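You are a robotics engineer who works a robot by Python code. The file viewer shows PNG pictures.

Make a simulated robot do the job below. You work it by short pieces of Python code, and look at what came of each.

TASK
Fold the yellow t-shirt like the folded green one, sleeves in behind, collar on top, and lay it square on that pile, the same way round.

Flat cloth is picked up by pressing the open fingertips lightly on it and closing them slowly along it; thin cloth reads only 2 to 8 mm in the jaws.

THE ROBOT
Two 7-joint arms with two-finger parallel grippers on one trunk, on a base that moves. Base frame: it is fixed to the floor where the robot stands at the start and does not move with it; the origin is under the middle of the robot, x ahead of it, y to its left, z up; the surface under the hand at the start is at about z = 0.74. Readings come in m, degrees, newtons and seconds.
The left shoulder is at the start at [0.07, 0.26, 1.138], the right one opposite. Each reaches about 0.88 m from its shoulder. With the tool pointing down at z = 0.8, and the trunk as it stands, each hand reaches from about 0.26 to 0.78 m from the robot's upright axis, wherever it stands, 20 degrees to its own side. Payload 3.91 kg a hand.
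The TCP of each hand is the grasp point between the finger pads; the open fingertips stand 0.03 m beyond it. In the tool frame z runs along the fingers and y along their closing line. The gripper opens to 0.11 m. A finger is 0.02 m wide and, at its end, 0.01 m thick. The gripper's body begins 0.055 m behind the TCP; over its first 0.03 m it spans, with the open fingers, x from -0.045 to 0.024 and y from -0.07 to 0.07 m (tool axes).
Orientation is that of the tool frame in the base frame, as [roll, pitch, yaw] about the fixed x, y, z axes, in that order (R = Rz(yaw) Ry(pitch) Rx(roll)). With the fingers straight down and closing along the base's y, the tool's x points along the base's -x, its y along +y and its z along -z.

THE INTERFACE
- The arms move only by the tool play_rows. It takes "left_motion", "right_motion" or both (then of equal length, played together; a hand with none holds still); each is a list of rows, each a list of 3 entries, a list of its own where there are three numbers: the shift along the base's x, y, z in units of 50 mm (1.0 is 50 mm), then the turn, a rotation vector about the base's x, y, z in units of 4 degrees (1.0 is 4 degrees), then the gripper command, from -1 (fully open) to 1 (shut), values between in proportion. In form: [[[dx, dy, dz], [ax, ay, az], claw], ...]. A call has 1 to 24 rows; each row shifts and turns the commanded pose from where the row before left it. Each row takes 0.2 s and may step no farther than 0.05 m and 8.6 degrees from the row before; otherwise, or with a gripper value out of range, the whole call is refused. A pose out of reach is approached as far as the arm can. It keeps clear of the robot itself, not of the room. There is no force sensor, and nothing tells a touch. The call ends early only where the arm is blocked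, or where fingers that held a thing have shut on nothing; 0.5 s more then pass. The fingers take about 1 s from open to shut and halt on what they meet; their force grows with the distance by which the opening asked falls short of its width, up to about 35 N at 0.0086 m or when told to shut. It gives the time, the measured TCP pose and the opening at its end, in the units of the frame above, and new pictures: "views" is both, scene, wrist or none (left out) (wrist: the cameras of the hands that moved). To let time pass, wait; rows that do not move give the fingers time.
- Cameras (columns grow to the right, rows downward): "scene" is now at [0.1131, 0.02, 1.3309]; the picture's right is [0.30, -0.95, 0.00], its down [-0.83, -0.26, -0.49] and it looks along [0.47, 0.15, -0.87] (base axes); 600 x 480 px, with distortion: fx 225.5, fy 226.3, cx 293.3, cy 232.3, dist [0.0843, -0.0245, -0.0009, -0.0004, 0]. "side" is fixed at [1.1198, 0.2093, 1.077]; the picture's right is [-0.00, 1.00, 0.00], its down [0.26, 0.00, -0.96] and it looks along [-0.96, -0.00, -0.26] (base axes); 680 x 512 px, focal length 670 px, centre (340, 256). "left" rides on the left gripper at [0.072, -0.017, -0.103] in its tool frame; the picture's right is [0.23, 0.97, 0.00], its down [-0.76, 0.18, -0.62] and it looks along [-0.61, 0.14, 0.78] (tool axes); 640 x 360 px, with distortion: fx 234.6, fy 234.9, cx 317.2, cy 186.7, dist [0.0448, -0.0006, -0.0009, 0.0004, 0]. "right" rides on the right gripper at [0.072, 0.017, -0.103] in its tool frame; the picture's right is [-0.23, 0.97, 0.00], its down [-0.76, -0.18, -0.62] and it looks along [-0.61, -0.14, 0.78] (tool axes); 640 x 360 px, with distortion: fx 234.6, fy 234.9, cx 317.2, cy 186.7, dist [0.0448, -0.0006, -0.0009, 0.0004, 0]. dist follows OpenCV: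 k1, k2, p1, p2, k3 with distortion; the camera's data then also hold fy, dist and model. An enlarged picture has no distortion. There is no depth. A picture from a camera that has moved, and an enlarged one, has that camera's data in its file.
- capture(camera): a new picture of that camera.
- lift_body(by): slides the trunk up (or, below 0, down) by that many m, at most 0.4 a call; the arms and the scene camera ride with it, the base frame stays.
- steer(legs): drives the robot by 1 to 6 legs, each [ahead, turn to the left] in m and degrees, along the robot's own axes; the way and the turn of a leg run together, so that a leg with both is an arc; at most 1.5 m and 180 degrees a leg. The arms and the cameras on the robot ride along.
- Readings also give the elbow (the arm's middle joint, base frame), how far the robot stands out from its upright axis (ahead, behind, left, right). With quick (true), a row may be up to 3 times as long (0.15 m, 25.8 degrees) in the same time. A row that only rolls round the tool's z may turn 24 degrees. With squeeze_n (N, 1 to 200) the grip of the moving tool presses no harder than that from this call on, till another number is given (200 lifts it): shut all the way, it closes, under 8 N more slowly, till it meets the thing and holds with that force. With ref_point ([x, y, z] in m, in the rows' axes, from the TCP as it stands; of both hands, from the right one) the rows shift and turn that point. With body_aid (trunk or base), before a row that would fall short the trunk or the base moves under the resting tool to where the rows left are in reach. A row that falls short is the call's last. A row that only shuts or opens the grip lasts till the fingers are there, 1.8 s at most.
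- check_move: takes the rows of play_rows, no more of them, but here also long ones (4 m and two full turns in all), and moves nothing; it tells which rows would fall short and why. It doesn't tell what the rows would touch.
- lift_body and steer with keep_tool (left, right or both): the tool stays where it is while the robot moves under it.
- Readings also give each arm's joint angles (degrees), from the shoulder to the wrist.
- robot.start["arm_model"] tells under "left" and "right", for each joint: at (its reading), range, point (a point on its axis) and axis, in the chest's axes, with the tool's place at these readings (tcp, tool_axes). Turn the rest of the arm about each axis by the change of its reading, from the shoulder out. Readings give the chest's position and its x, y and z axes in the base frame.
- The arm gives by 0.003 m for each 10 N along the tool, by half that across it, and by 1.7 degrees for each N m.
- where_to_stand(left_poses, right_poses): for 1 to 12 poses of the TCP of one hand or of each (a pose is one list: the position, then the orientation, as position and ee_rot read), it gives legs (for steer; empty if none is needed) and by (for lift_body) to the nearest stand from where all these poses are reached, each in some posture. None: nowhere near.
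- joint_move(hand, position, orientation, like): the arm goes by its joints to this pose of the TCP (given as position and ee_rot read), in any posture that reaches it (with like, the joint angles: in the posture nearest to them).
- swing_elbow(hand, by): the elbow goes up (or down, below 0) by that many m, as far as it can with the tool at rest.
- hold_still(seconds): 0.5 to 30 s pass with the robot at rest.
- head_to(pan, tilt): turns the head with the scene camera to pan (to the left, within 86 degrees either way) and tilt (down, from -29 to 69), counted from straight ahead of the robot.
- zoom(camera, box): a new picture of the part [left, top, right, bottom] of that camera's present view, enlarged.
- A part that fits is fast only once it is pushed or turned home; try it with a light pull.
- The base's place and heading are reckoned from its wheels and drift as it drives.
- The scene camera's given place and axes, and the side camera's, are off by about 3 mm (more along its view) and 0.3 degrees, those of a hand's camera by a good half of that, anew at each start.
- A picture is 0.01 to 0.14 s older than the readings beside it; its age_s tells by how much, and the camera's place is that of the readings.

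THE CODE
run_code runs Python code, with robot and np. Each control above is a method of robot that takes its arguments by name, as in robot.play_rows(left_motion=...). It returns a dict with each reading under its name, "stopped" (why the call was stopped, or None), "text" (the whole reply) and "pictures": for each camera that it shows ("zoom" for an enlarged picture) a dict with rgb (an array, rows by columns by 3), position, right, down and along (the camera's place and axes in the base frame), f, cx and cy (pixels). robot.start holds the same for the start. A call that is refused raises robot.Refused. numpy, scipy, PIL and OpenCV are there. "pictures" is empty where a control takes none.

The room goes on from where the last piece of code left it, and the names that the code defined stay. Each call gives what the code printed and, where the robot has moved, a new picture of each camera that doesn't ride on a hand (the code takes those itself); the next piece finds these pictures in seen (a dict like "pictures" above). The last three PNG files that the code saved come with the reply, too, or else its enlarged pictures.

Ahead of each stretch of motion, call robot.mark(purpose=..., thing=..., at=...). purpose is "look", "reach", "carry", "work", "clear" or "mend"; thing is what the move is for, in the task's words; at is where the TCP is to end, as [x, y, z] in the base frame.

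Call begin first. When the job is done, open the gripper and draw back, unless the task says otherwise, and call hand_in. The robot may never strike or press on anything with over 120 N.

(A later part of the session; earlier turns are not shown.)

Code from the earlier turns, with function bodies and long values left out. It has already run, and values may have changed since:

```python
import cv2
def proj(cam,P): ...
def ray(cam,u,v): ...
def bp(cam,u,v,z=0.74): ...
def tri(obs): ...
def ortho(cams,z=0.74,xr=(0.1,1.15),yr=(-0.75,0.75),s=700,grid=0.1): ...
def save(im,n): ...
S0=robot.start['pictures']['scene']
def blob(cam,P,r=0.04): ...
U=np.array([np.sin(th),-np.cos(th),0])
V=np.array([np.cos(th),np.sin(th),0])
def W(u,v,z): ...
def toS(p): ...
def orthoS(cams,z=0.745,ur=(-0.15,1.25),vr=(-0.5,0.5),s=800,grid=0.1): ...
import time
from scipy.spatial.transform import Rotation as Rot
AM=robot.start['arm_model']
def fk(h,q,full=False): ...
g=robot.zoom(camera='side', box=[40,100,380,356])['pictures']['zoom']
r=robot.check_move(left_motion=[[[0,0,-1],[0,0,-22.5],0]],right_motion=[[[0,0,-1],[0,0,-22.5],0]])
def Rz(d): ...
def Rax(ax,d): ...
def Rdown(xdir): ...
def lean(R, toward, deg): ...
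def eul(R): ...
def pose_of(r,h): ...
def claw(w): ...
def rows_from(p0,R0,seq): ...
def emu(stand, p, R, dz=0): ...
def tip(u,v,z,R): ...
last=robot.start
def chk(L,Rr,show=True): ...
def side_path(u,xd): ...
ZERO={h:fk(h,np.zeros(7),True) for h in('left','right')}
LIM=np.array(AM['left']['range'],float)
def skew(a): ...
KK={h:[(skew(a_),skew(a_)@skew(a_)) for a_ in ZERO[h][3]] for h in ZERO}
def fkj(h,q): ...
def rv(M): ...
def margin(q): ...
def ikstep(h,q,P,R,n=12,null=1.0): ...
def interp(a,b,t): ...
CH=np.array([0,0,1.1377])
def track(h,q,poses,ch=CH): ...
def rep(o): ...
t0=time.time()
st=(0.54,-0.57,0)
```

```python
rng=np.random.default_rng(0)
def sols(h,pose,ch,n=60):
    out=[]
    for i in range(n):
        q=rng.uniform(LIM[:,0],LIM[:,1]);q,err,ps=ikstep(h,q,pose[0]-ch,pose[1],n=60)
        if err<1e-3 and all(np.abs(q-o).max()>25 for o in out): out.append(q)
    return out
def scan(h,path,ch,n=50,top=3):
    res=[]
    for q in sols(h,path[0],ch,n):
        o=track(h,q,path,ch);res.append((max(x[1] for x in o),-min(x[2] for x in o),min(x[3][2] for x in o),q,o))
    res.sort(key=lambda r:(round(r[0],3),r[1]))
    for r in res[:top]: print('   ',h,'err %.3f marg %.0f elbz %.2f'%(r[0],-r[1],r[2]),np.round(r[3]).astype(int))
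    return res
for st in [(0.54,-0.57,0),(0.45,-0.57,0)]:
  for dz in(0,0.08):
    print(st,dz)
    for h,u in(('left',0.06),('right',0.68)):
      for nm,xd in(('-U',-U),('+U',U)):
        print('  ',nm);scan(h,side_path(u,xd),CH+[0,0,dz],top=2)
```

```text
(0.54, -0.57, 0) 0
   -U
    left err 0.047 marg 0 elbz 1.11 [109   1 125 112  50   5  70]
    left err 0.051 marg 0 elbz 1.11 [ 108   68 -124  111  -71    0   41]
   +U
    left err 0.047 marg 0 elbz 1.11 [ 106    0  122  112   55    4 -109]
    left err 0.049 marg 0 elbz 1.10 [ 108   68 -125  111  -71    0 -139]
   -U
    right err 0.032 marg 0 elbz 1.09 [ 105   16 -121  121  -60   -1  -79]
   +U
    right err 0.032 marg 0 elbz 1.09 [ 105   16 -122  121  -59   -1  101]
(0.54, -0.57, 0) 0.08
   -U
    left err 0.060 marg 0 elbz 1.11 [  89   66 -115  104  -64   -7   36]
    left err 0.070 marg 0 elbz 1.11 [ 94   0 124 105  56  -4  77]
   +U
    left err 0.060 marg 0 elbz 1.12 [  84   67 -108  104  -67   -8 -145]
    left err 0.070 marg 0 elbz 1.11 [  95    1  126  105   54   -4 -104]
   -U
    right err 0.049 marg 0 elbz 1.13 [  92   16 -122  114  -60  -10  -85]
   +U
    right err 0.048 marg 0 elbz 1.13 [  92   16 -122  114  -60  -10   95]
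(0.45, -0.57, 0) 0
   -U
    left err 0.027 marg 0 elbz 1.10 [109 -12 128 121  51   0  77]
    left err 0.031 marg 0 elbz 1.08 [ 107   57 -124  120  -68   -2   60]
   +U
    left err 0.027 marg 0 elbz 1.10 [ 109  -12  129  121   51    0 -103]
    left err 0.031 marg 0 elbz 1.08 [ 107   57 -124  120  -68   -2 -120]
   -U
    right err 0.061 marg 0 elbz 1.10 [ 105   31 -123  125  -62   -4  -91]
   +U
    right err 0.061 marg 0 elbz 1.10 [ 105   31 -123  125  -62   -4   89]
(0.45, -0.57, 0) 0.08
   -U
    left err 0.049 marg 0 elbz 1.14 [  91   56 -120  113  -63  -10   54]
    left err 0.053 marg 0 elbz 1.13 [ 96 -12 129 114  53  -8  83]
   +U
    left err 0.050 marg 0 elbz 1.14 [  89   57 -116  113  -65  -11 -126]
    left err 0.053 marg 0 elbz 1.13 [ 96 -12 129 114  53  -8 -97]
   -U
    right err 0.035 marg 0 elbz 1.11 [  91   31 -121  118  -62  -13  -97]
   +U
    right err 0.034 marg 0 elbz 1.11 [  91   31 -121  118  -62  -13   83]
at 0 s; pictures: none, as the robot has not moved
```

```python
X=np.array([1.,0,0]);Y=np.array([0,1.,0])
def xrange_(h,q0,y,ztip,tilt,dz,xd=Y,xm=0.5):
    R=lean(Rdown(xd),X,tilt);ch=CH+[0,0,dz]
    mk=lambda x:(np.array([x,y,ztip])-0.03*R[:,2],R)
    q=track(h,q0,[mk(xm)],ch)[0][0];ok=[]
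    for sg in(1,-1):
        qq=q.copy()
        for x in np.arange(xm,xm+sg*0.4,sg*0.02):
            P,_=mk(x);qq,err,ps=ikstep(h,qq,P-ch,R,n=20)
            if err<1e-3 and margin(qq)>2: ok.append(x)
    return '%.2f-%.2f'%(min(ok),max(ok)) if ok else '   --    '
qL0=np.array(AM['left']['at']);qR0=np.array(AM['right']['at']);qL1=np.array([109,1,125,112,50,5,70.]);qL2=np.array([108,68,-124,111,-71,0,41.])
for dz in(-0.12,-0.06,0,0.06):
    print('dz',dz,' cols: z.74 t0, z.75 t25, z.75 t-15, z1.0 t0, z1.0 t25')
    for nm,h,q0,ys in(('L0','left',qL0,(0.31,0.40,0.48)),('L1','left',qL1,(0.31,0.40,0.48)),('R0','right',qR0,(-0.31,-0.22,-0.14))):
        for y in ys:
            print('  ',nm,y,[xrange_(h,q0,y,z,t,dz) for z,t in((0.74,0),(0.75,25),(0.75,-15),(1.0,0),(1.0,25))])
```

```text
dz -0.12  cols: z.74 t0, z.75 t25, z.75 t-15, z1.0 t0, z1.0 t25
   L0 0.31 ['0.36-0.48', '0.46-0.60', '0.30-0.42', '0.30-0.42', '0.40-0.58']
   L0 0.4 ['0.34-0.56', '0.42-0.68', '0.28-0.48', '0.24-0.46', '0.36-0.66']
   L0 0.48 ['0.26-0.58', '0.36-0.68', '0.22-0.50', '0.16-0.46', '0.26-0.68']
   L1 0.31 ['0.36-0.70', '0.46-0.82', '0.30-0.62', '0.46-0.62', '0.58-0.78']
   L1 0.4 ['0.34-0.68', '0.42-0.80', '0.28-0.60', '0.32-0.60', '0.36-0.76']
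   L1 0.48 ['0.26-0.66', '0.36-0.78', '0.20-0.58', '0.12-0.60', '0.26-0.74']
   R0 -0.31 ['0.36-0.70', '0.46-0.82', '0.32-0.60', '0.30-0.60', '0.40-0.78']
   R0 -0.22 ['0.36-0.70', '0.46-0.82', '0.32-0.62', '0.30-0.60', '0.40-0.78']
   R0 -0.14 ['0.34-0.68', '0.44-0.80', '0.28-0.60', '0.26-0.62', '0.38-0.76']
dz -0.06  cols: z.74 t0, z.75 t25, z.75 t-15, z1.0 t0, z1.0 t25
   L0 0.31 ['0.34-0.44', '0.44-0.50', '0.28-0.38', '0.34-0.46', '0.44-0.62']
   L0 0.4 ['0.30-0.52', '0.40-0.60', '0.26-0.46', '0.30-0.52', '0.40-0.68']
   L0 0.48 ['0.24-0.54', '0.32-0.62', '0.18-0.48', '0.22-0.52', '0.32-0.70']
   L1 0.31 ['0.34-0.70', '0.44-0.82', '0.28-0.62', '0.48-0.64', '0.60-0.80']
   L1 0.4 ['0.32-0.68', '0.40-0.80', '0.26-0.60', '0.30-0.64', '0.40-0.78']
   L1 0.48 ['0.24-0.66', '0.32-0.78', '0.18-0.58', '0.22-0.62', '0.32-0.76']
   R0 -0.31 ['0.34-0.70', '0.44-0.82', '0.30-0.62', '0.34-0.64', '0.44-0.80']
   R0 -0.22 ['0.34-0.70', '0.44-0.82', '0.30-0.62', '0.34-0.64', '0.44-0.80']
   R0 -0.14 ['0.32-0.68', '0.42-0.80', '0.26-0.62', '0.30-0.64', '0.42-0.78']
dz 0  cols: z.74 t0, z.75 t25, z.75 t-15, z1.0 t0, z1.0 t25
   L0 0.31 ['   --    ', '   --    ', '   --    ', '0.36-0.48', '0.46-0.64']
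   L0 0.4 ['0.26-0.36', '0.34-0.42', '0.22-0.30', '0.32-0.54', '0.42-0.70']
   L0 0.48 ['0.14-0.44', '0.20-0.52', '0.12-0.38', '0.26-0.56', '0.36-0.72']
   L1 0.31 ['0.30-0.68', '0.40-0.80', '0.26-0.62', '0.50-0.68', '0.46-0.80']
   L1 0.4 ['0.28-0.68', '0.36-0.78', '0.22-0.60', '0.32-0.66', '0.42-0.80']
   L1 0.48 ['0.16-0.66', '0.22-0.76', '0.12-0.58', '0.26-0.64', '0.36-0.76']
   R0 -0.31 ['0.32-0.70', '0.40-0.80', '0.26-0.60', '0.36-0.66', '0.46-0.80']
   R0 -0.22 ['0.32-0.70', '0.40-0.80', '0.26-0.62', '0.36-0.68', '0.46-0.80']
   R0 -0.14 ['0.28-0.68', '0.38-0.78', '0.22-0.60', '0.34-0.66', '0.44-0.80']
dz 0.06  cols: z.74 t0, z.75 t25, z.75 t-15, z1.0 t0, z1.0 t25
   L0 0.31 ['   --    ', '   --    ', '   --    ', '0.38-0.50', '0.46-0.64']
   L0 0.4 ['   --    ', '0.24-0.26', '   --    ', '0.34-0.56', '0.44-0.70']
   L0 0.48 ['0.12-0.24', '0.12-0.34', '0.12-0.14', '0.28-0.58', '0.36-0.72']
   L1 0.31 ['0.24-0.68', '0.36-0.78', '0.20-0.60', '0.50-0.68', '0.46-0.82']
   L1 0.4 ['0.20-0.66', '0.36-0.76', '0.14-0.58', '0.34-0.68', '0.44-0.80']
   L1 0.48 ['0.12-0.64', '0.12-0.74', '0.12-0.56', '0.28-0.66', '0.36-0.78']
   R0 -0.31 ['0.26-0.68', '0.32-0.78', '0.20-0.60', '0.38-0.68', '0.46-0.82']
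   R0 -0.22 ['0.26-0.68', '0.36-0.78', '0.20-0.60', '0.38-0.68', '0.46-0.82']
   R0 -0.14 ['0.22-0.66', '0.36-0.78', '0.16-0.60', '0.34-0.68', '0.44-0.80']
at 0 s; pictures: none, as the robot has not moved
```

```python
for dz in(0,0.06):
    for y in (0.40,0.49):
        print(dz,'L2',y,[xrange_('left',qL2,y,z,t,dz) for z,t in((0.74,0),(0.75,25),(0.75,-15),(1.0,0),(1.0,25))])
st=(0.55,-0.56,0)
def side_path(u,xd):
    R=Rdown(xd);o=[]
    for v,z,t in [(-0.149,0.82,0),(-0.149,0.74,0),(0.09,1.0,15),(-0.21,0.75,8),(-0.22,0.81,0),(0.07,0.81,0),(0.07,0.74,0),(-0.16,1.0,0),(0.085,0.75,0)]:
        Rt=lean(R,V,t);o.append(emu(st,tip(u,v,z,Rt),Rt))
    return o
def b3(h,sgn,u0=0.55,v0=-0.56,h1=10,h2=-50):
    o=[];s=1 if h=='left' else -1
    # (centre u,v, tip z, facing angle left of +V, heading, tilt, dz)
    for cu,cv,z,fa,hd,t,dz in [(0.36,-0.07,0.82,90,h1,0,0),(0.36,-0.07,0.74,90,h1,0,0),(0.36,-0.07,1.12,90,h1,0,0.1),(0.5,-0.05,1.14,45,h1,0,0.1),(0.55,-0.03,1.14,0,0,0,0.1),(0.95,-0.17,1.14,h2,h2,10,0.1),(1.09,-0.1,1.12,-90,h2,35,0.1),(0.9,-0.1,0.94,-90,h2,30,0.05),(0.735,-0.1,0.785,-90,h2,25,0.0)]:
        f_=Rz(fa)@V;l_=Rz(fa+90)@V;R=lean(Rdown(sgn*l_),f_,t)
        p=W(cu,cv,z)+s*0.11*l_-0.03*R[:,2];o.append(emu((u0,v0,hd),p,R,dz))
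    return o
for h,q0,u in(('left',qL2,0.06),('right',qR0,0.68)):
    o=track(h,q0,side_path(u,-U));print(h);rep(o)
    for sgn in(1,-1):
        print(' b3',sgn);rep(track(h,o[-1][0],b3(h,sgn)))
```

```text
0 L2 0.4 ['0.28-0.68', '0.34-0.80', '0.22-0.60', '0.34-0.64', '0.44-0.80']
0 L2 0.49 ['0.12-0.66', '0.12-0.76', '0.12-0.56', '0.46-0.62', '0.46-0.78']
0.06 L2 0.4 ['0.18-0.66', '0.24-0.78', '0.14-0.58', '0.34-0.66', '0.44-0.80']
0.06 L2 0.49 ['0.12-0.64', '0.12-0.76', '0.12-0.56', '0.42-0.64', '0.44-0.78']
left
    [ 112   70 -125  112  -75    2   40] err 0.000 margin 9 elbow [0.22 0.61 1.18]
    [  98   68 -125  107  -63   -5   37] err 0.000 margin 15 elbow [0.24 0.6  1.14]
    [ 122   42 -127   65  -71   22   23] err 0.000 margin 12 elbow [0.33 0.5  1.28]
    [  99   83 -124  124  -62  -17   36] err 0.000 margin 14 elbow [0.15 0.63 1.13]
    [ 108   81 -119  125  -80   -4   43] err 0.000 margin 4 elbow [0.16 0.63 1.15]
    [  98   35 -129   49  -68   27   17] err 0.000 margin 8 elbow [0.39 0.45 1.16]
    [  89   32 -127   42  -62   26   16] err 0.000 margin 19 elbow [0.4  0.44 1.11]
    [ 154   62 -145  115  -84   25   40] err 0.000 margin 0 elbow [0.18 0.59 1.3 ]
    [  89   28 -133   34  -61   34   15] err 0.000 margin 2 elbow [0.41 0.42 1.11]
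 b3 1
    [ 89  21 -95 117 -84  -1 172] err 0.033 margin 0 elbow [0.43 0.37 1.13]
    [ 78  20 -96 113 -84 -14 172] err 0.025 margin 0 elbow [0.43 0.36 1.06]
    [120  21 -94 116 -84  31 172] err 0.043 margin 0 elbow [0.39 0.36 1.32]
    [ 133    7 -111  107  -63   37  136] err 0.000 margin 0 elbow [0.35 0.28 1.39]
    [ 134    8 -126   94  -59   41   83] err 0.000 margin 21 elbow [0.35 0.29 1.39]
    [ 135   15 -126  100  -59   29   83] err 0.000 margin 21 elbow [0.35 0.33 1.39]
    [ 113   10 -124   57  -39   26   25] err 0.000 margin 21 elbow [0.42 0.3  1.27]
    [ 107   39 -118  100  -43   -1   22] err 0.000 margin 26 elbow [0.37 0.48 1.22]
    [  96   60 -118  116  -43  -13   10] err 0.000 margin 28 elbow [0.28 0.57 1.15]
 b3 -1
    [ 106   14 -118  124  -62    0    6] err 0.000 margin 20 elbow [0.43 0.33 1.23]
    [  96   13 -123  118  -59   -9    1] err 0.000 margin 23 elbow [0.44 0.32 1.16]
    [ 134   18 -111  124  -61   31    6] err 0.000 margin 17 elbow [0.34 0.35 1.39]
    [ 136    6 -115  107  -57   38  -43] err 0.000 margin 24 elbow [0.34 0.27 1.4 ]
    [ 135    8 -127   94  -57   42  -96] err 0.000 margin 20 elbow [0.35 0.29 1.39]
    [ 135   14 -127  100  -57   29  -97] err 0.000 margin 20 elbow [0.34 0.33 1.39]
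    [ 114    9 -127   58  -36   27 -153] err 0.000 margin 19 elbow [0.42 0.3  1.28]
    [ 111   37 -125  100  -38    1 -156] err 0.000 margin 16 elbow [0.37 0.47 1.23]
    [ 101   58 -126  117  -39  -12 -169] err 0.000 margin 3 elbow [0.29 0.57 1.16]
right
    [ 109   14 -123  124  -56    1  -75] err 0.000 margin 18 elbow [ 0.43 -0.33  1.25]
    [  97   13 -125  118  -57   -8  -80] err 0.000 margin 22 elbow [ 0.44 -0.32  1.17]
    [ 122    9 -123   80  -63   22 -109] err 0.000 margin 21 elbow [ 0.4  -0.29  1.32]
    [  98    6 -127  135  -62  -26  -57] err 0.000 margin 9 elbow [ 0.45 -0.27  1.17]
    [ 107   11 -121  137  -59   -8  -60] err 0.000 margin 7 elbow [ 0.44 -0.3   1.23]
    [ 101    4 -127   66  -60   24 -116] err 0.000 margin 16 elbow [ 0.45 -0.26  1.19]
    [  93    3 -127   59  -59   20 -119] err 0.000 margin 20 elbow [ 0.45 -0.26  1.14]
    [ 131   20 -110  127  -62   28  -73] err 0.000 margin 17 elbow [ 0.35 -0.36  1.37]
    [  93    1 -130   55  -58   25 -120] err 0.000 margin 17 elbow [ 0.45 -0.24  1.14]
 b3 1
    [ 104  -23 -147   52  -35   45 -167] err 0.025 margin 0 elbow [ 0.41 -0.1   1.2 ]
    [  94  -23 -147   46  -38   38 -172] err 0.032 margin 0 elbow [ 0.41 -0.1   1.13]
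    [ 125  -23 -147   52  -32   65 -164] err 0.027 margin 0 elbow [ 0.36 -0.1   1.31]
    [ 132    6 -130   83  -61   45 -141] err 0.000 margin 0 elbow [ 0.37 -0.28  1.37]
    [ 132    9 -121   93  -64   40  -99] err 0.000 margin 20 elbow [ 0.36 -0.3   1.38]
    [ 132    5 -120   93  -62   30  -93] err 0.000 margin 22 elbow [ 0.36 -0.27  1.38]
    [ 127  -13 -130   77  -72   17  -58] err 0.000 margin 10 elbow [ 0.37 -0.15  1.34]
    [ 112  -23 -113   89  -84    5  -33] err 0.010 margin 0 elbow [ 0.39 -0.09  1.25]
    [  92  -23 -105   94  -84  -10  -23] err 0.092 margin 0 elbow [ 0.41 -0.08  1.14]
 b3 -1
    [ 104  -23 -147   52  -35   45   13] err 0.025 margin 0 elbow [ 0.41 -0.1   1.2 ]
    [  94  -23 -147   46  -38   38    8] err 0.032 margin 0 elbow [ 0.41 -0.1   1.13]
    [ 125  -23 -147   52  -32   65   16] err 0.027 margin 0 elbow [ 0.36 -0.1   1.31]
    [ 130    7 -127   82  -65   43   36] err 0.000 margin 1 elbow [ 0.37 -0.28  1.37]
    [ 131   10 -121   93  -65   39   81] err 0.000 margin 18 elbow [ 0.36 -0.3   1.38]
    [ 131    5 -120   93  -62   30   87] err 0.000 margin 22 elbow [ 0.36 -0.27  1.38]
    [ 127  -13 -130   77  -73   17  122] err 0.000 margin 10 elbow [ 0.37 -0.15  1.34]
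    [ 112  -23 -113   89  -84    5  147] err 0.010 margin 0 elbow [ 0.39 -0.09  1.25]
    [  92  -23 -105   94  -84  -10  157] err 0.092 margin 0 elbow [ 0.41 -0.08  1.14]
at 0 s; pictures: none, as the robot has not moved
```

```python
B=W(0.55,-0.56,0);d_=B[:2]-np.array([0.0025,-0.0018]);bear=np.degrees(np.arctan2(d_[1],d_[0]));dist=np.linalg.norm(d_)
print(B,bear,dist)
robot.mark(purpose='reach',thing='yellow t-shirt',at=[float(x) for x in W(0.06,-0.149,0.86)])
last=robot.steer(legs=[[0,float(bear-0.1)],[float(dist),0],[0,float(21.4-bear)]])
print(last['text'])
S1=last['pictures']['scene']
save(orthoS([S1]),'o1.png')
```

```text
[ 0.14929097 -0.2034117   0.        ] -53.94210199032417 0.24938898722101013
time_s: 7.5
left_position: [0.4265, 0.3738, 1.006]
left_ee_rot: [-180.0, 0.0, -157.3]
left_opening: 0.11
left_joint angles: [-34.7, 137.6, 25.4, 110.2, -57.8, 28.2, 143.5]
left_elbow: [0.194, 0.369, 1.359]
right_position: [0.5775, -0.0264, 1.0149]
right_ee_rot: [179.9, 0.0, -157.3]
right_opening: 0.11
right_joint angles: [139.5, -7.0, -132.5, 104.9, -31.2, 36.7, -157.4]
right_elbow: [0.529, -0.246, 1.407]
trunk travel left (down, up): [-0.648, 0.292]
robot x, y, heading: [0.1538, -0.1992, 22.7]
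stands out: [0.53, 0.28, 0.59, 0.32]
chest position: [0.1531, -0.197, 1.1376]
chest axes: [[0.9223, 0.3864, -0.0004], [-0.3864, 0.9223, 0.0003], [0.0005, -0.0002, 1.0]]
head pan, tilt: [17.5, 60.7]
at 8 s; pictures: scene, side, o1.png
```

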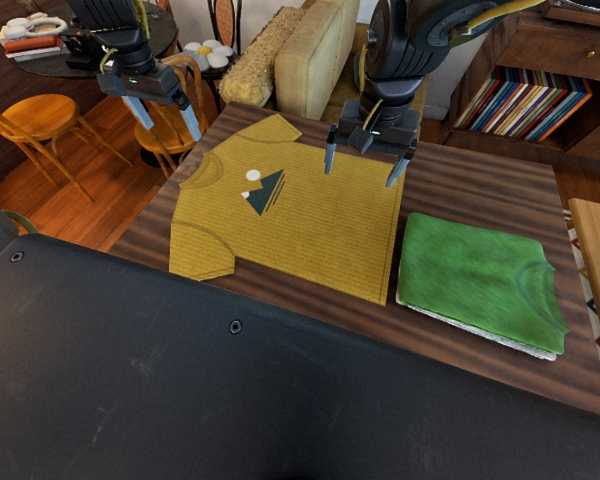

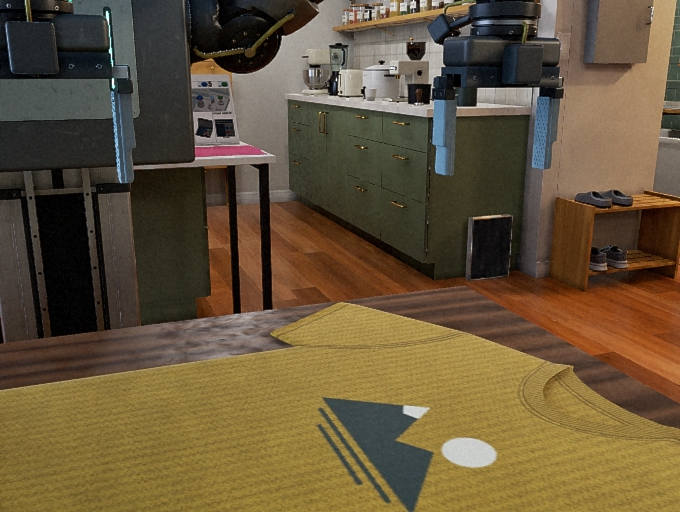

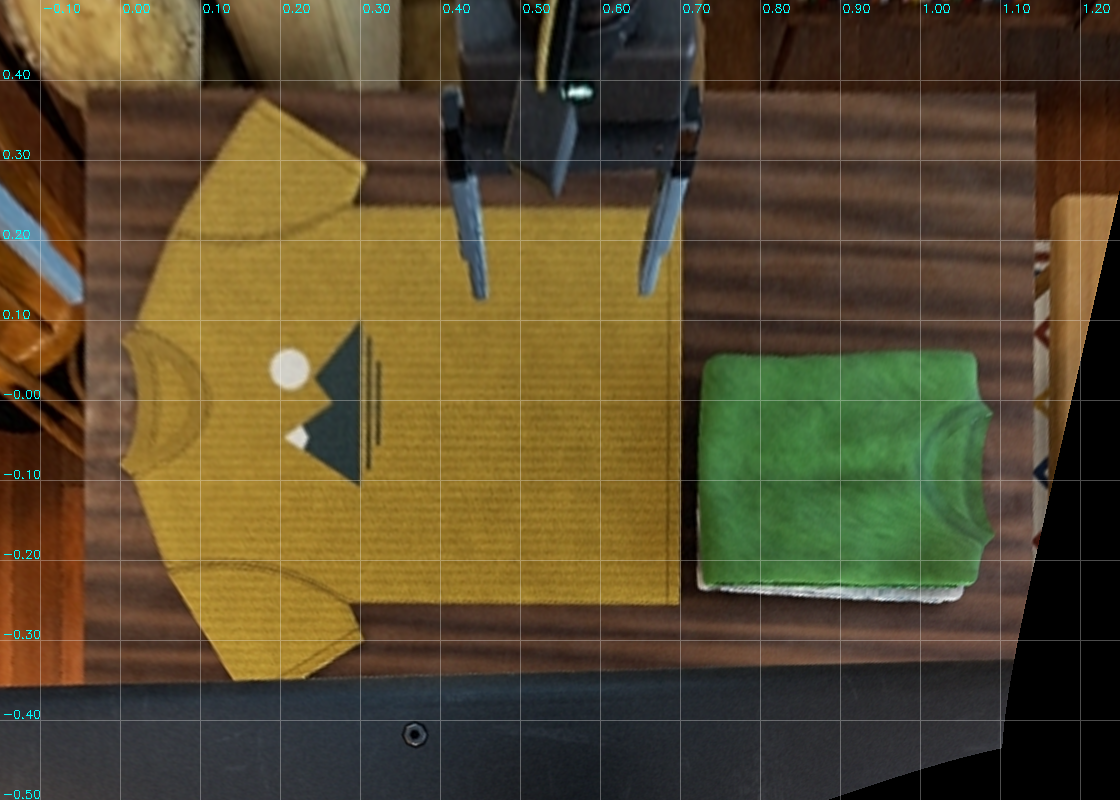

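```python
def chest(r):
    return np.array(r['chest position']),np.array(r['chest axes']).T
def to_chest(r,p,R):
    c_,A=chest(r);return A.T@(p-c_)+CH,A.T@R
RS=Rdown(-U)
pL=tip(0.06,-0.145,0.82,RS)
qa=np.array(last['left_joint angles'])
qb,err,_=ikstep('left',np.array([112,70,-125,112,-75,2,40.]),to_chest(last,pL,RS)[0]-CH,to_chest(last,pL,RS)[1],n=40)
print(qb,err)
c_,A=chest(last);zmin=9
for t in np.linspace(0,1,9):
    P,T,J,ps=fkj('left',qa+(qb-qa)*t);print(np.round(toS(c_+A@P),3),np.round(T[:,2],2),np.round(toS(c_+A@ps[3]),2))
robot.mark(purpose='reach',thing='yellow t-shirt',at=[float(x) for x in tip(0.06,-0.145,0.74,RS)])
last=robot.joint_move(hand='left',position=[float(x) for x in pL],orientation=[float(x) for x in eul(RS)],like=[float(x) for x in qb])
print(last['text'])
```

```text
[ 112.4930049    67.33682761 -126.24140872  112.46131612  -72.61828638
    2.09063465   41.40702806] 1.5708825679547276e-16
[ 0.114 -0.091  1.006] [ 0.  0. -1.] [ 0.03 -0.31  1.36]
[ 0.005 -0.142  1.027] [ 0.09  0.04 -1.  ] [-0.01 -0.4   1.36]
[-0.057 -0.202  1.003] [ 0.14 -0.01 -0.99] [-0.05 -0.47  1.32]
[-0.07  -0.241  0.947] [ 0.15 -0.1  -0.98] [-0.07 -0.52  1.26]
[-0.043 -0.248  0.885] [ 0.14 -0.21 -0.97] [-0.09 -0.52  1.2 ]
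[ 0.005 -0.23   0.839] [ 0.1  -0.29 -0.95] [-0.1  -0.49  1.14]
[ 0.05  -0.201  0.817] [ 0.04 -0.3  -0.95] [-0.09 -0.44  1.12]
[ 0.072 -0.172  0.821] [-0.   -0.2  -0.98] [-0.08 -0.38  1.14]
[ 0.06  -0.145  0.85 ] [ 0. -0. -1.] [-0.06 -0.34  1.19]
time_s: 13.0
left_position: [0.3575, 0.4044, 0.8499]
left_ee_rot: [180.0, -0.2, 111.3]
left_opening: 0.11
left_joint angles: [112.4, 67.2, -126.1, 112.6, -72.8, 2.0, 41.6]
left_elbow: [0.137, 0.446, 1.185]
right_position: [0.5772, -0.0263, 1.0149]
right_ee_rot: [179.9, 0.0, -157.3]
right_opening: 0.11
right_joint angles: [139.7, -7.2, -132.8, 104.9, -30.8, 36.8, -157.3]
right_elbow: [0.528, -0.246, 1.408]
trunk travel left (down, up): [-0.648, 0.292]
robot x, y, heading: [0.1539, -0.1992, 22.7]
stands out: [0.51, 0.28, 0.68, 0.32]
chest position: [0.1527, -0.1965, 1.1374]
chest axes: [[0.9227, 0.3856, -0.0001], [-0.3856, 0.9227, -0.0003], [0.0, 0.0003, 1.0]]
head pan, tilt: [17.5, 60.7]
at 13 s; pictures: scene, side
```

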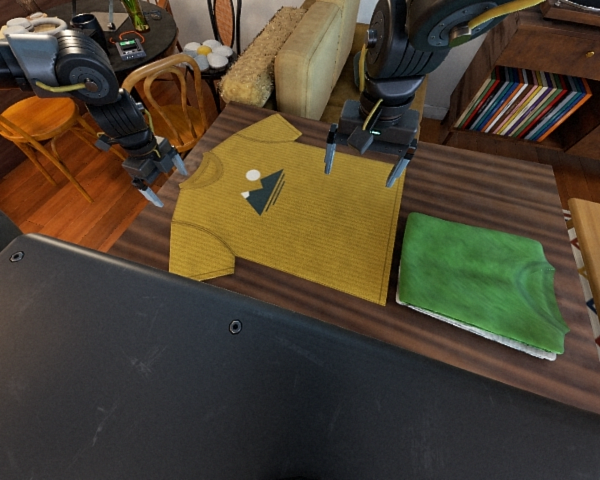

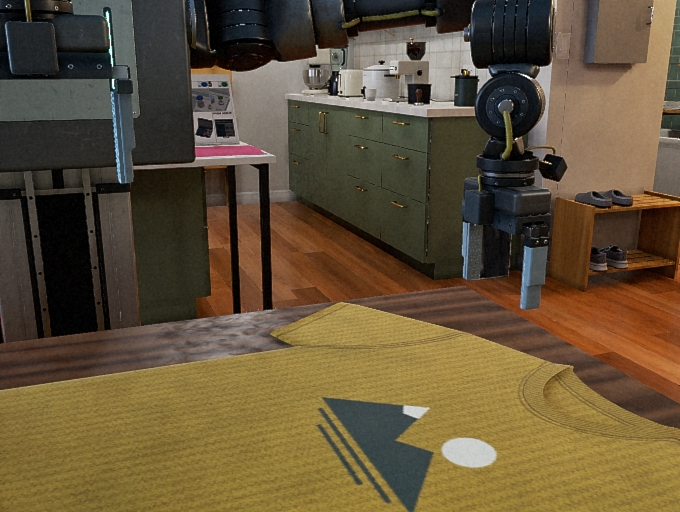

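```python
cmd={h:(*pose_of(last,h),0.11) for h in('left','right')}
def seg(a,b,n,ease=True):
    o=[]
    for i in range(1,n+1):
        t=i/n
        if ease:t=0.5*t+0.5*(0.5-0.5*np.cos(np.pi*t))
        p,R=interp(a,b,t);o.append((p,R,a[2]+(b[2]-a[2])*t))
    return o
def status():
    for h in('left','right'):
        p,R=pose_of(last,h)
        print(h,'tip',np.round(toS(p+0.03*R[:,2]),4),'d_cmd mm',np.round(1000*np.array([(p-cmd[h][0])@U,(p-cmd[h][0])@V,(p-cmd[h][0])[2]]),1),'rot err %.1f'%np.degrees(np.linalg.norm(rv(R@cmd[h][1].T))),'open',last[h+'_opening'],'q',np.round(last[h+'_joint angles']).astype(int))
    print('stopped',last['stopped'],'t',last['time_s'],'chest z',last['chest position'][2])
def check(L=None,Rr=None):
    kw={}
    if L:kw['left_motion']=rows_from(cmd['left'][0],cmd['left'][1],L)
    if Rr:kw['right_motion']=rows_from(cmd['right'][0],cmd['right'][1],Rr)
    return robot.check_move(**kw)['text']
def go(L=None,Rr=None,views=None,**extra):
    global last
    n=len(L or Rr)
    for i in range(0,n,24):
        kw=dict(extra)
        if L:kw['left_motion']=rows_from(cmd['left'][0],cmd['left'][1],L[i:i+24])
        if Rr:kw['right_motion']=rows_from(cmd['right'][0],cmd['right'][1],Rr[i:i+24])
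        if views and i+24>=n:kw['views']=views
        last=robot.play_rows(**kw)
        if L:cmd['left']=L[i:i+24][-1]
        if Rr:cmd['right']=Rr[i:i+24][-1]
        if last['stopped']: print('STOP',last['text']);break
    status()
def wrists(name='w.png'):
    global WL,WR
    WL=robot.capture(camera='left')['pictures']['left'];WR=robot.capture(camera='right')['pictures']['right']
    save(np.vstack([WL['rgb'],WR['rgb']]),name)
wrists();WL_a,WR_a=WL,WR
n=12
L=seg(cmd['left'],(tip(0.06,-0.145,0.775,RS),RS,0.055),n)
Rr=seg(cmd['right'],(tip(0.678,-0.145,0.775,RS),RS,0.055),n)
# keep the right hand high until it is over its spot
for i in range(n):
    t=(i+1)/n;Rr[i][0][2]+=0.04*np.sin(np.pi*t)
print(check(L,Rr))
robot.mark(purpose='reach',thing='yellow t-shirt',at=[float(x) for x in tip(0.678,-0.145,0.74,RS)])
go(L,Rr)
wrists()
save(orthoS([WL,WR],ur=(-0.1,0.9),vr=(-0.4,0.1),s=1100),'o1.png')
```

```text
every row is in reach
Traceback (most recent call last):
  File "code15", line 46, in <module>
    go(L,Rr)
    ~~^^^^^^
  File "code15", line 28, in go
    last=robot.play_rows(**kw)
Refused: row 5 steps farther than a row can; nothing moved
at 13 s; pictures: scene, side, w.png
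```

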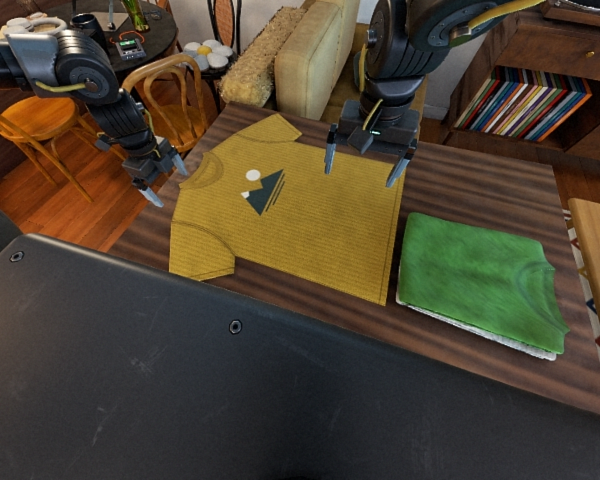

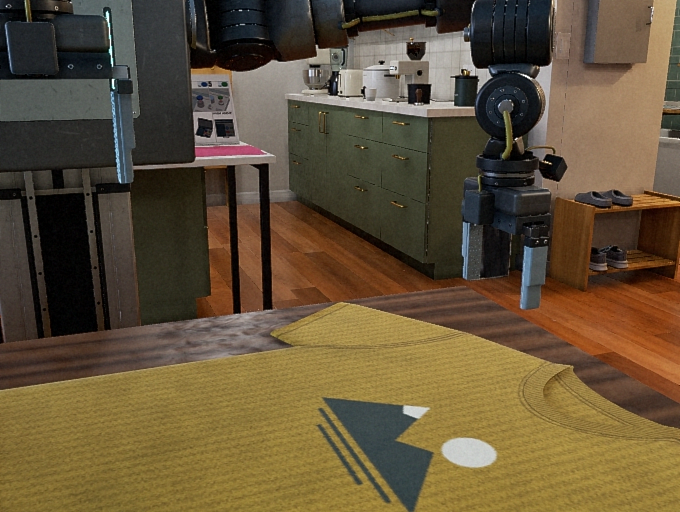

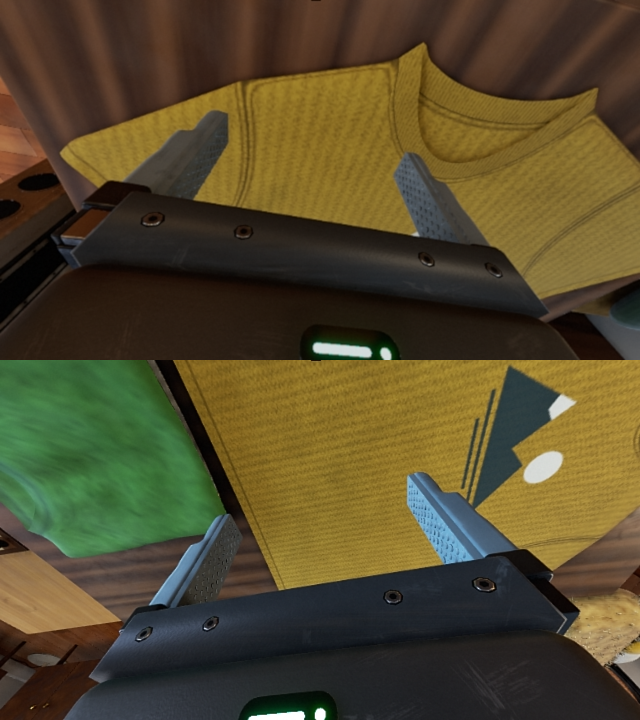

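```python
n=14
L=seg(cmd['left'],(tip(0.06,-0.145,0.775,RS),RS,0.055),n)
Rr=seg(cmd['right'],(tip(0.678,-0.145,0.775,RS),RS,0.055),n)
for i in range(n):
    t=(i+1)/n;Rr[i][0][2]+=0.04*np.sin(np.pi*t)
robot.mark(purpose='reach',thing='yellow t-shirt',at=[float(x) for x in tip(0.678,-0.145,0.74,RS)])
go(L,Rr)
wrists()
save(orthoS([WL,WR],ur=(-0.1,0.9),vr=(-0.4,0.1),s=1100),'o1.png')
```

```text
left tip [ 0.0598 -0.1453  0.7749] d_cmd mm [-0.3 -0.2 -0.1] rot err 0.3 open 0.054 q [ 106   66 -127  110  -66   -1   40]
right tip [ 0.6781 -0.1448  0.7754] d_cmd mm [0.  0.2 0.4] rot err 0.2 open 0.054 q [ 104   14 -127  123  -55   -5  -76]
stopped None t 16.7 chest z 1.1371
at 17 s; pictures: scene, side, w.png, o1.png
```

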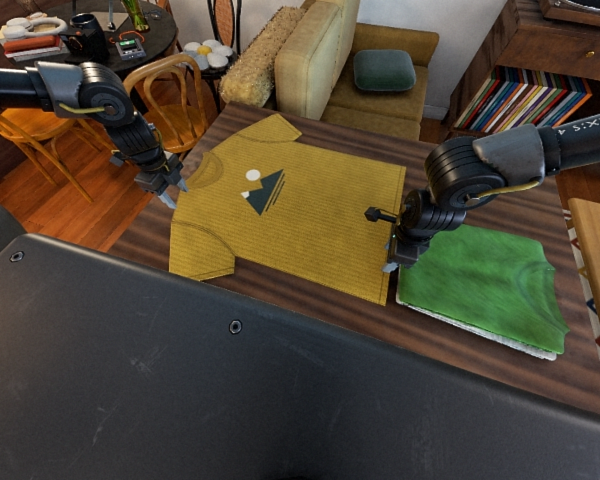

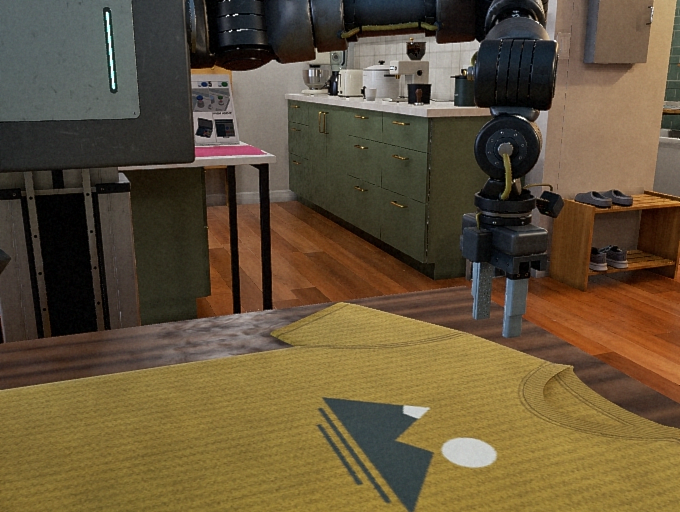

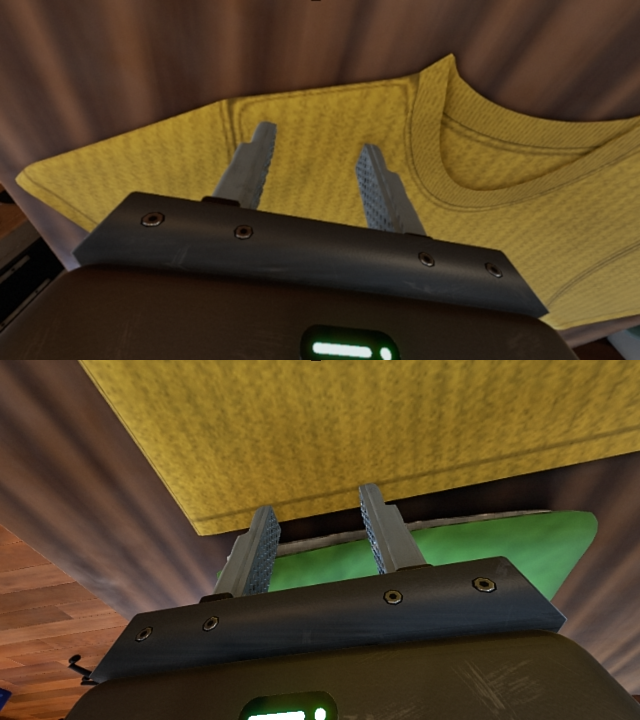

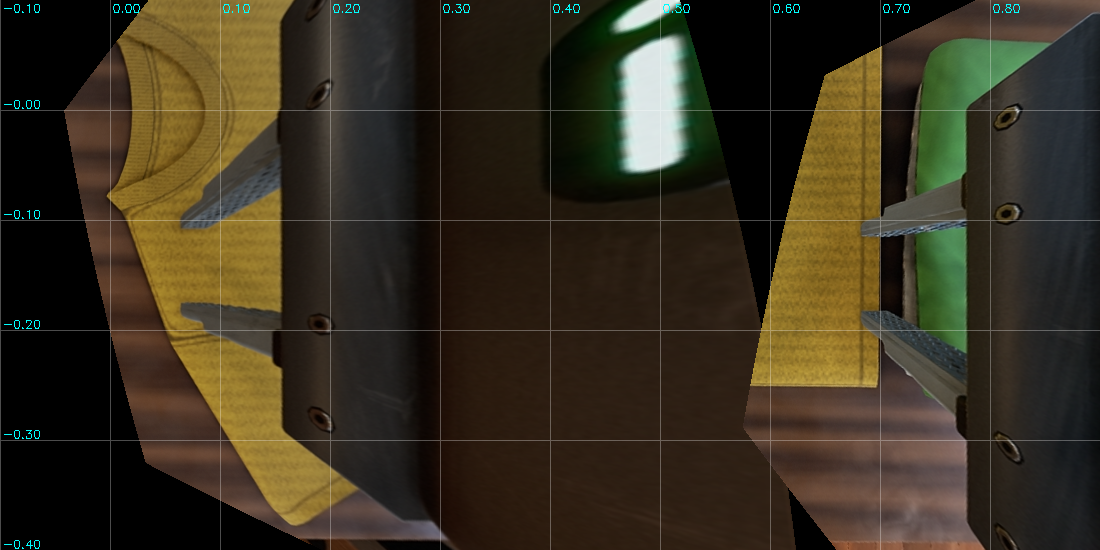

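```python
def sweep(c1,c2,ur,vr,zs=np.arange(0.730,0.756,0.001),s=1500):
    res=[]
    for z in zs:
        a_=orthoS(c1,z,ur,vr,s,0).astype(np.float32).mean(2);b_=orthoS(c2,z,ur,vr,s,0).astype(np.float32).mean(2)
        a_=cv2.GaussianBlur(a_,(0,0),1.5)-cv2.GaussianBlur(a_,(0,0),10);b_=cv2.GaussianBlur(b_,(0,0),1.5)-cv2.GaussianBlur(b_,(0,0),10)
        res.append((a_*b_).sum()/np.sqrt((a_*a_).sum()*(b_*b_).sum()))
    i=int(np.argmax(res));return round(zs[i],4),round(float(res[i]),2)
print('L collar',sweep(WL,WL_a,(0.0,0.11),(-0.07,0.04)))
print('L sleeve',sweep(WL,WL_a,(0.11,0.15),(-0.33,-0.28)))
print('L table',sweep(WL,WL_a,(0.0,0.06),(-0.31,-0.24)))
print('R cloth',sweep(WR,WR_a,(0.62,0.675),(-0.09,-0.01)))
print('R vs scene hem',sweep(WR,S1,(0.62,0.68),(-0.30,-0.22)))
print('R vs scene table',sweep(WR,S1,(0.62,0.68),(-0.32,-0.26)))
print('S0 S1 table',sweep(S0,S1,(0.75,1.05),(0.12,0.3),s=600))
```

```text
L collar (np.float64(0.74), 0.92)
L sleeve (np.float64(0.738), 0.88)
L table (np.float64(0.733), 0.99)
R cloth (np.float64(0.734), 0.19)
R vs scene hem (np.float64(0.742), 0.88)
R vs scene table (np.float64(0.739), 0.94)
S0 S1 table (np.float64(0.753), 0.52)
at 17 s; pictures: none, as the robot has not moved
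```

```python
robot.mark(purpose='reach',thing='yellow t-shirt',at=[float(x) for x in tip(0.678,-0.145,0.739,RS)])
L=seg(cmd['left'],(tip(0.058,-0.144,0.739,RS),RS,0.055),5)
Rr=seg(cmd['right'],(tip(0.679,-0.144,0.739,RS),RS,0.055),5)
go(L,Rr)
wrists()
zz=robot.zoom(camera='side',box=[440,280,600,400])['pictures']['zoom'];save(zz['rgb'],'a.png')
```

```text
left tip [ 0.0589 -0.1443  0.7423] d_cmd mm [ 0.8 -0.4  3.3] rot err 0.2 open 0.054 q [  97   66 -122  106  -64   -4   37]
right tip [ 0.6793 -0.1444  0.7422] d_cmd mm [ 0.2 -0.5  3.2] rot err 0.3 open 0.054 q [  97   15 -125  119  -57   -9  -80]
stopped None t 18.0 chest z 1.1391
at 18 s; pictures: scene, side, w.png, a.png
```

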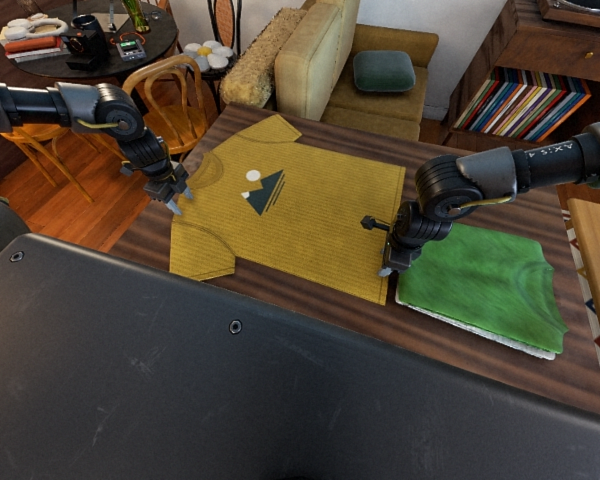

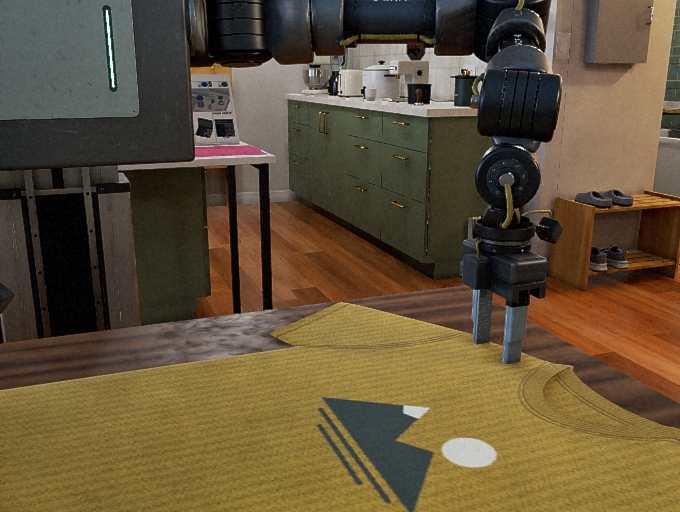

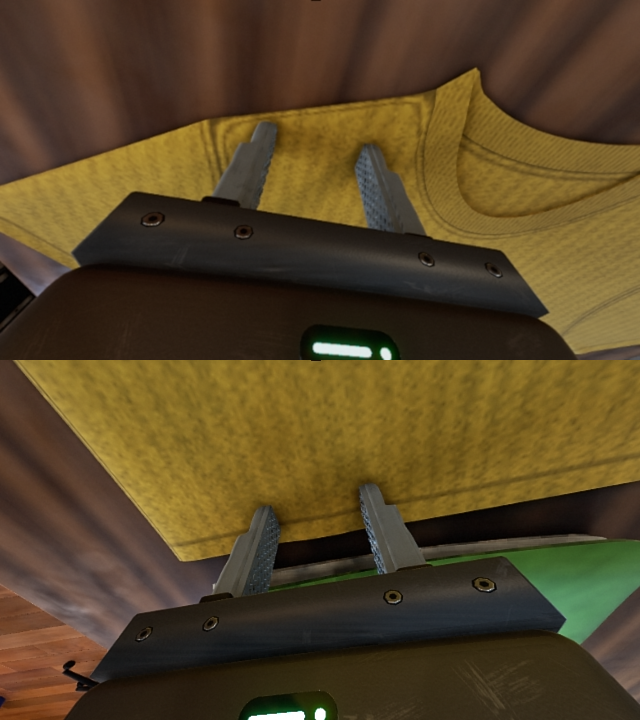

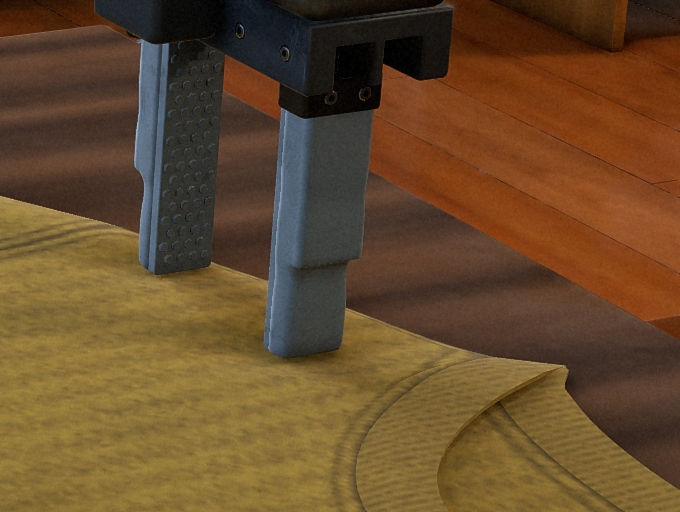

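```python
def setw(h,w,n): return seg(cmd[h],(cmd[h][0],cmd[h][1],w),n,ease=False)
def hold(x,n): return [x[-1]]*n
robot.mark(purpose='work',thing='yellow t-shirt',at=[float(x) for x in cmd['right'][0]])
L=setw('left',0,10);Rr=setw('right',0,10)
go(L+hold(L,1),Rr+hold(Rr,1))
wrists()
zz=robot.zoom(camera='side',box=[440,280,600,400])['pictures']['zoom'];save(zz['rgb'],'a.png')
```

```text
STOP time_s: 22.5
left_position: [0.3582, 0.4061, 0.7728]
left_ee_rot: [179.7, 0.2, 111.2]
left_opening: 0.0043
left_joint angles: [96.8, 66.2, -122.1, 106.8, -63.9, -4.6, 37.2]
left_elbow: [0.151, 0.448, 1.143]
right_position: [0.5841, -0.1707, 0.7727]
right_ee_rot: [179.7, 0.1, 111.1]
right_opening: 0.0057
right_joint angles: [97.3, 15.0, -125.1, 119.4, -57.5, -9.5, -79.0]
right_elbow: [0.689, -0.335, 1.168]
left joints allow a turn about the tool's z of: [210.0, -130.0]
right joints allow a turn about the tool's z of: [250.0, -90.0]
trunk travel left (down, up): [-0.649, 0.291]
robot x, y, heading: [0.1539, -0.1992, 22.7]
stands out: [0.5, 0.28, 0.67, 0.41]
chest position: [0.1526, -0.1969, 1.1384]
chest axes: [[0.9227, 0.3856, 0.0001], [-0.3856, 0.9227, 0.0], [-0.0001, -0.0001, 1.0]]
head pan, tilt: [17.5, 60.7]
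stopped in row 9 (right hand): the held thing left the tool; the commanded pose is now the measured one
left tip [ 0.0588 -0.1429  0.7428] d_cmd mm [0.7 0.9 3.8] rot err 0.4 open 0.0043 q [  97   66 -122  107  -64   -5   37]
right tip [ 0.6782 -0.1431  0.7427] d_cmd mm [-0.8  0.8  3.7] rot err 0.4 open 0.0057 q [  97   15 -125  119  -58  -10  -79]
stopped stopped in row 9 (right hand): the held thing left the tool; the commanded pose is now the measured one t 22.5 chest z 1.1384
at 23 s; pictures: scene, side, w.png, a.png
```

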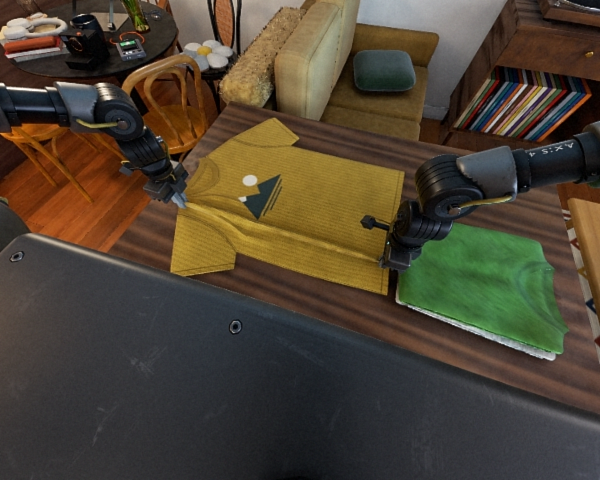

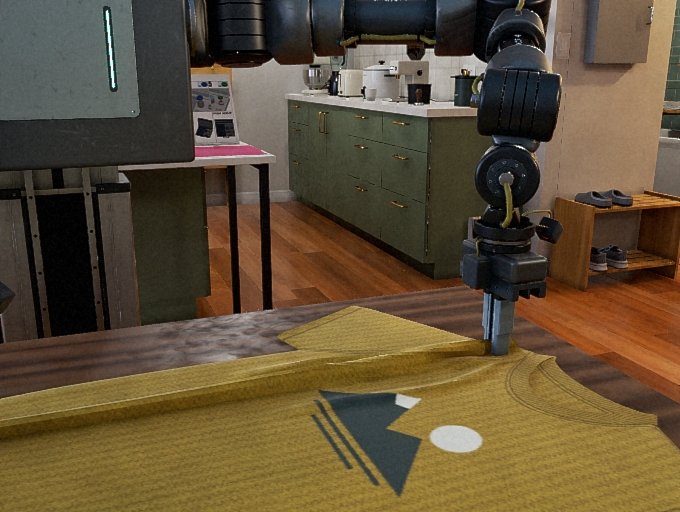

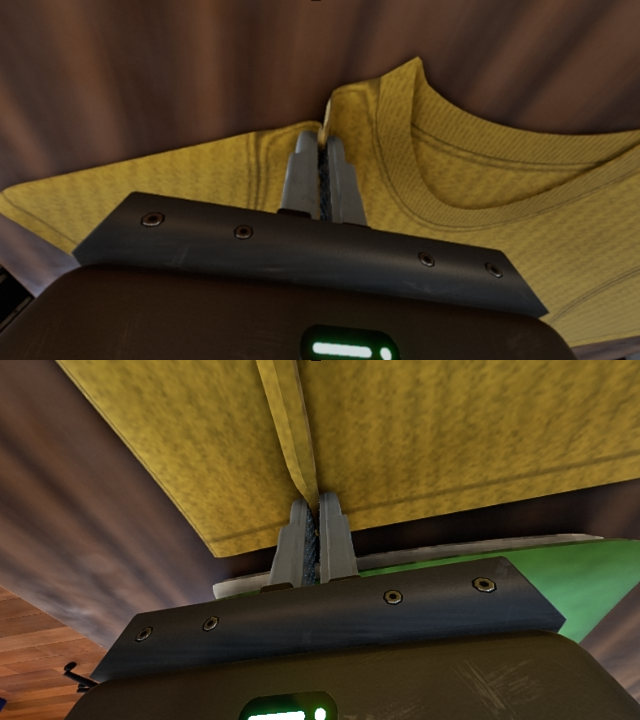

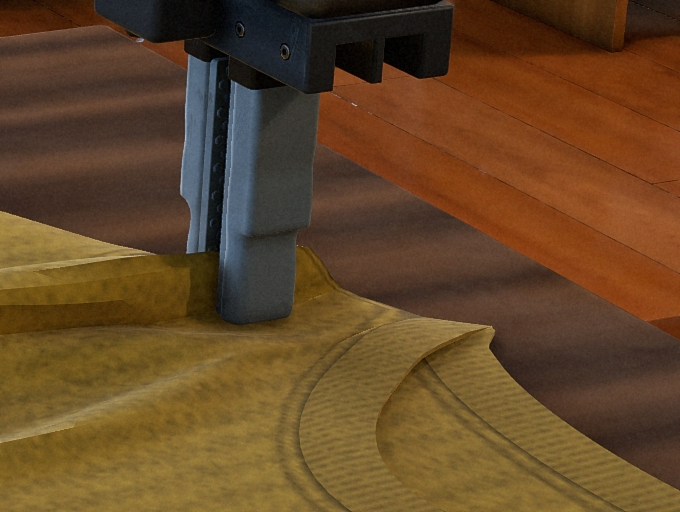

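```python
def resync(w=None):
    for h in('left','right'):
        cmd[h]=(*pose_of(last,h),cmd[h][2] if w is None else w)
resync(0)
robot.mark(purpose='work',thing='yellow t-shirt',at=[float(x) for x in tip(0.68,-0.06,0.88,RS)])
go([cmd['left']]*2,[cmd['right']]*2)
if not last['stopped']:
    L=seg(cmd['left'],(tip(0.056,-0.07,0.87,RS),RS,0),8)
    Rr=seg(cmd['right'],(tip(0.681,-0.07,0.87,RS),RS,0),8)
    go(L,Rr)
wrists()
```

```text
left tip [ 0.0592 -0.1428  0.7427] d_cmd mm [ 0.3  0.1 -0.1] rot err 0.2 open 0.004 q [  97   66 -122  107  -64   -5   37]
right tip [ 0.6783 -0.1435  0.7426] d_cmd mm [ 0.  -0.4 -0.1] rot err 0.0 open 0.004 q [  97   15 -125  120  -58  -10  -79]
stopped None t 23.9 chest z 1.1386
left tip [ 0.0562 -0.0702  0.8689] d_cmd mm [ 0.2 -0.4 -1.1] rot err 0.4 open 0.004 q [ 114   58 -122   97  -76   10   35]
right tip [ 0.6807 -0.0703  0.8693] d_cmd mm [-0.4 -0.5 -0.7] rot err 0.4 open 0.004 q [ 112   18 -118  112  -63   12  -87]
stopped None t 26.0 chest z 1.1384
at 26 s; pictures: scene, side, w.png
```

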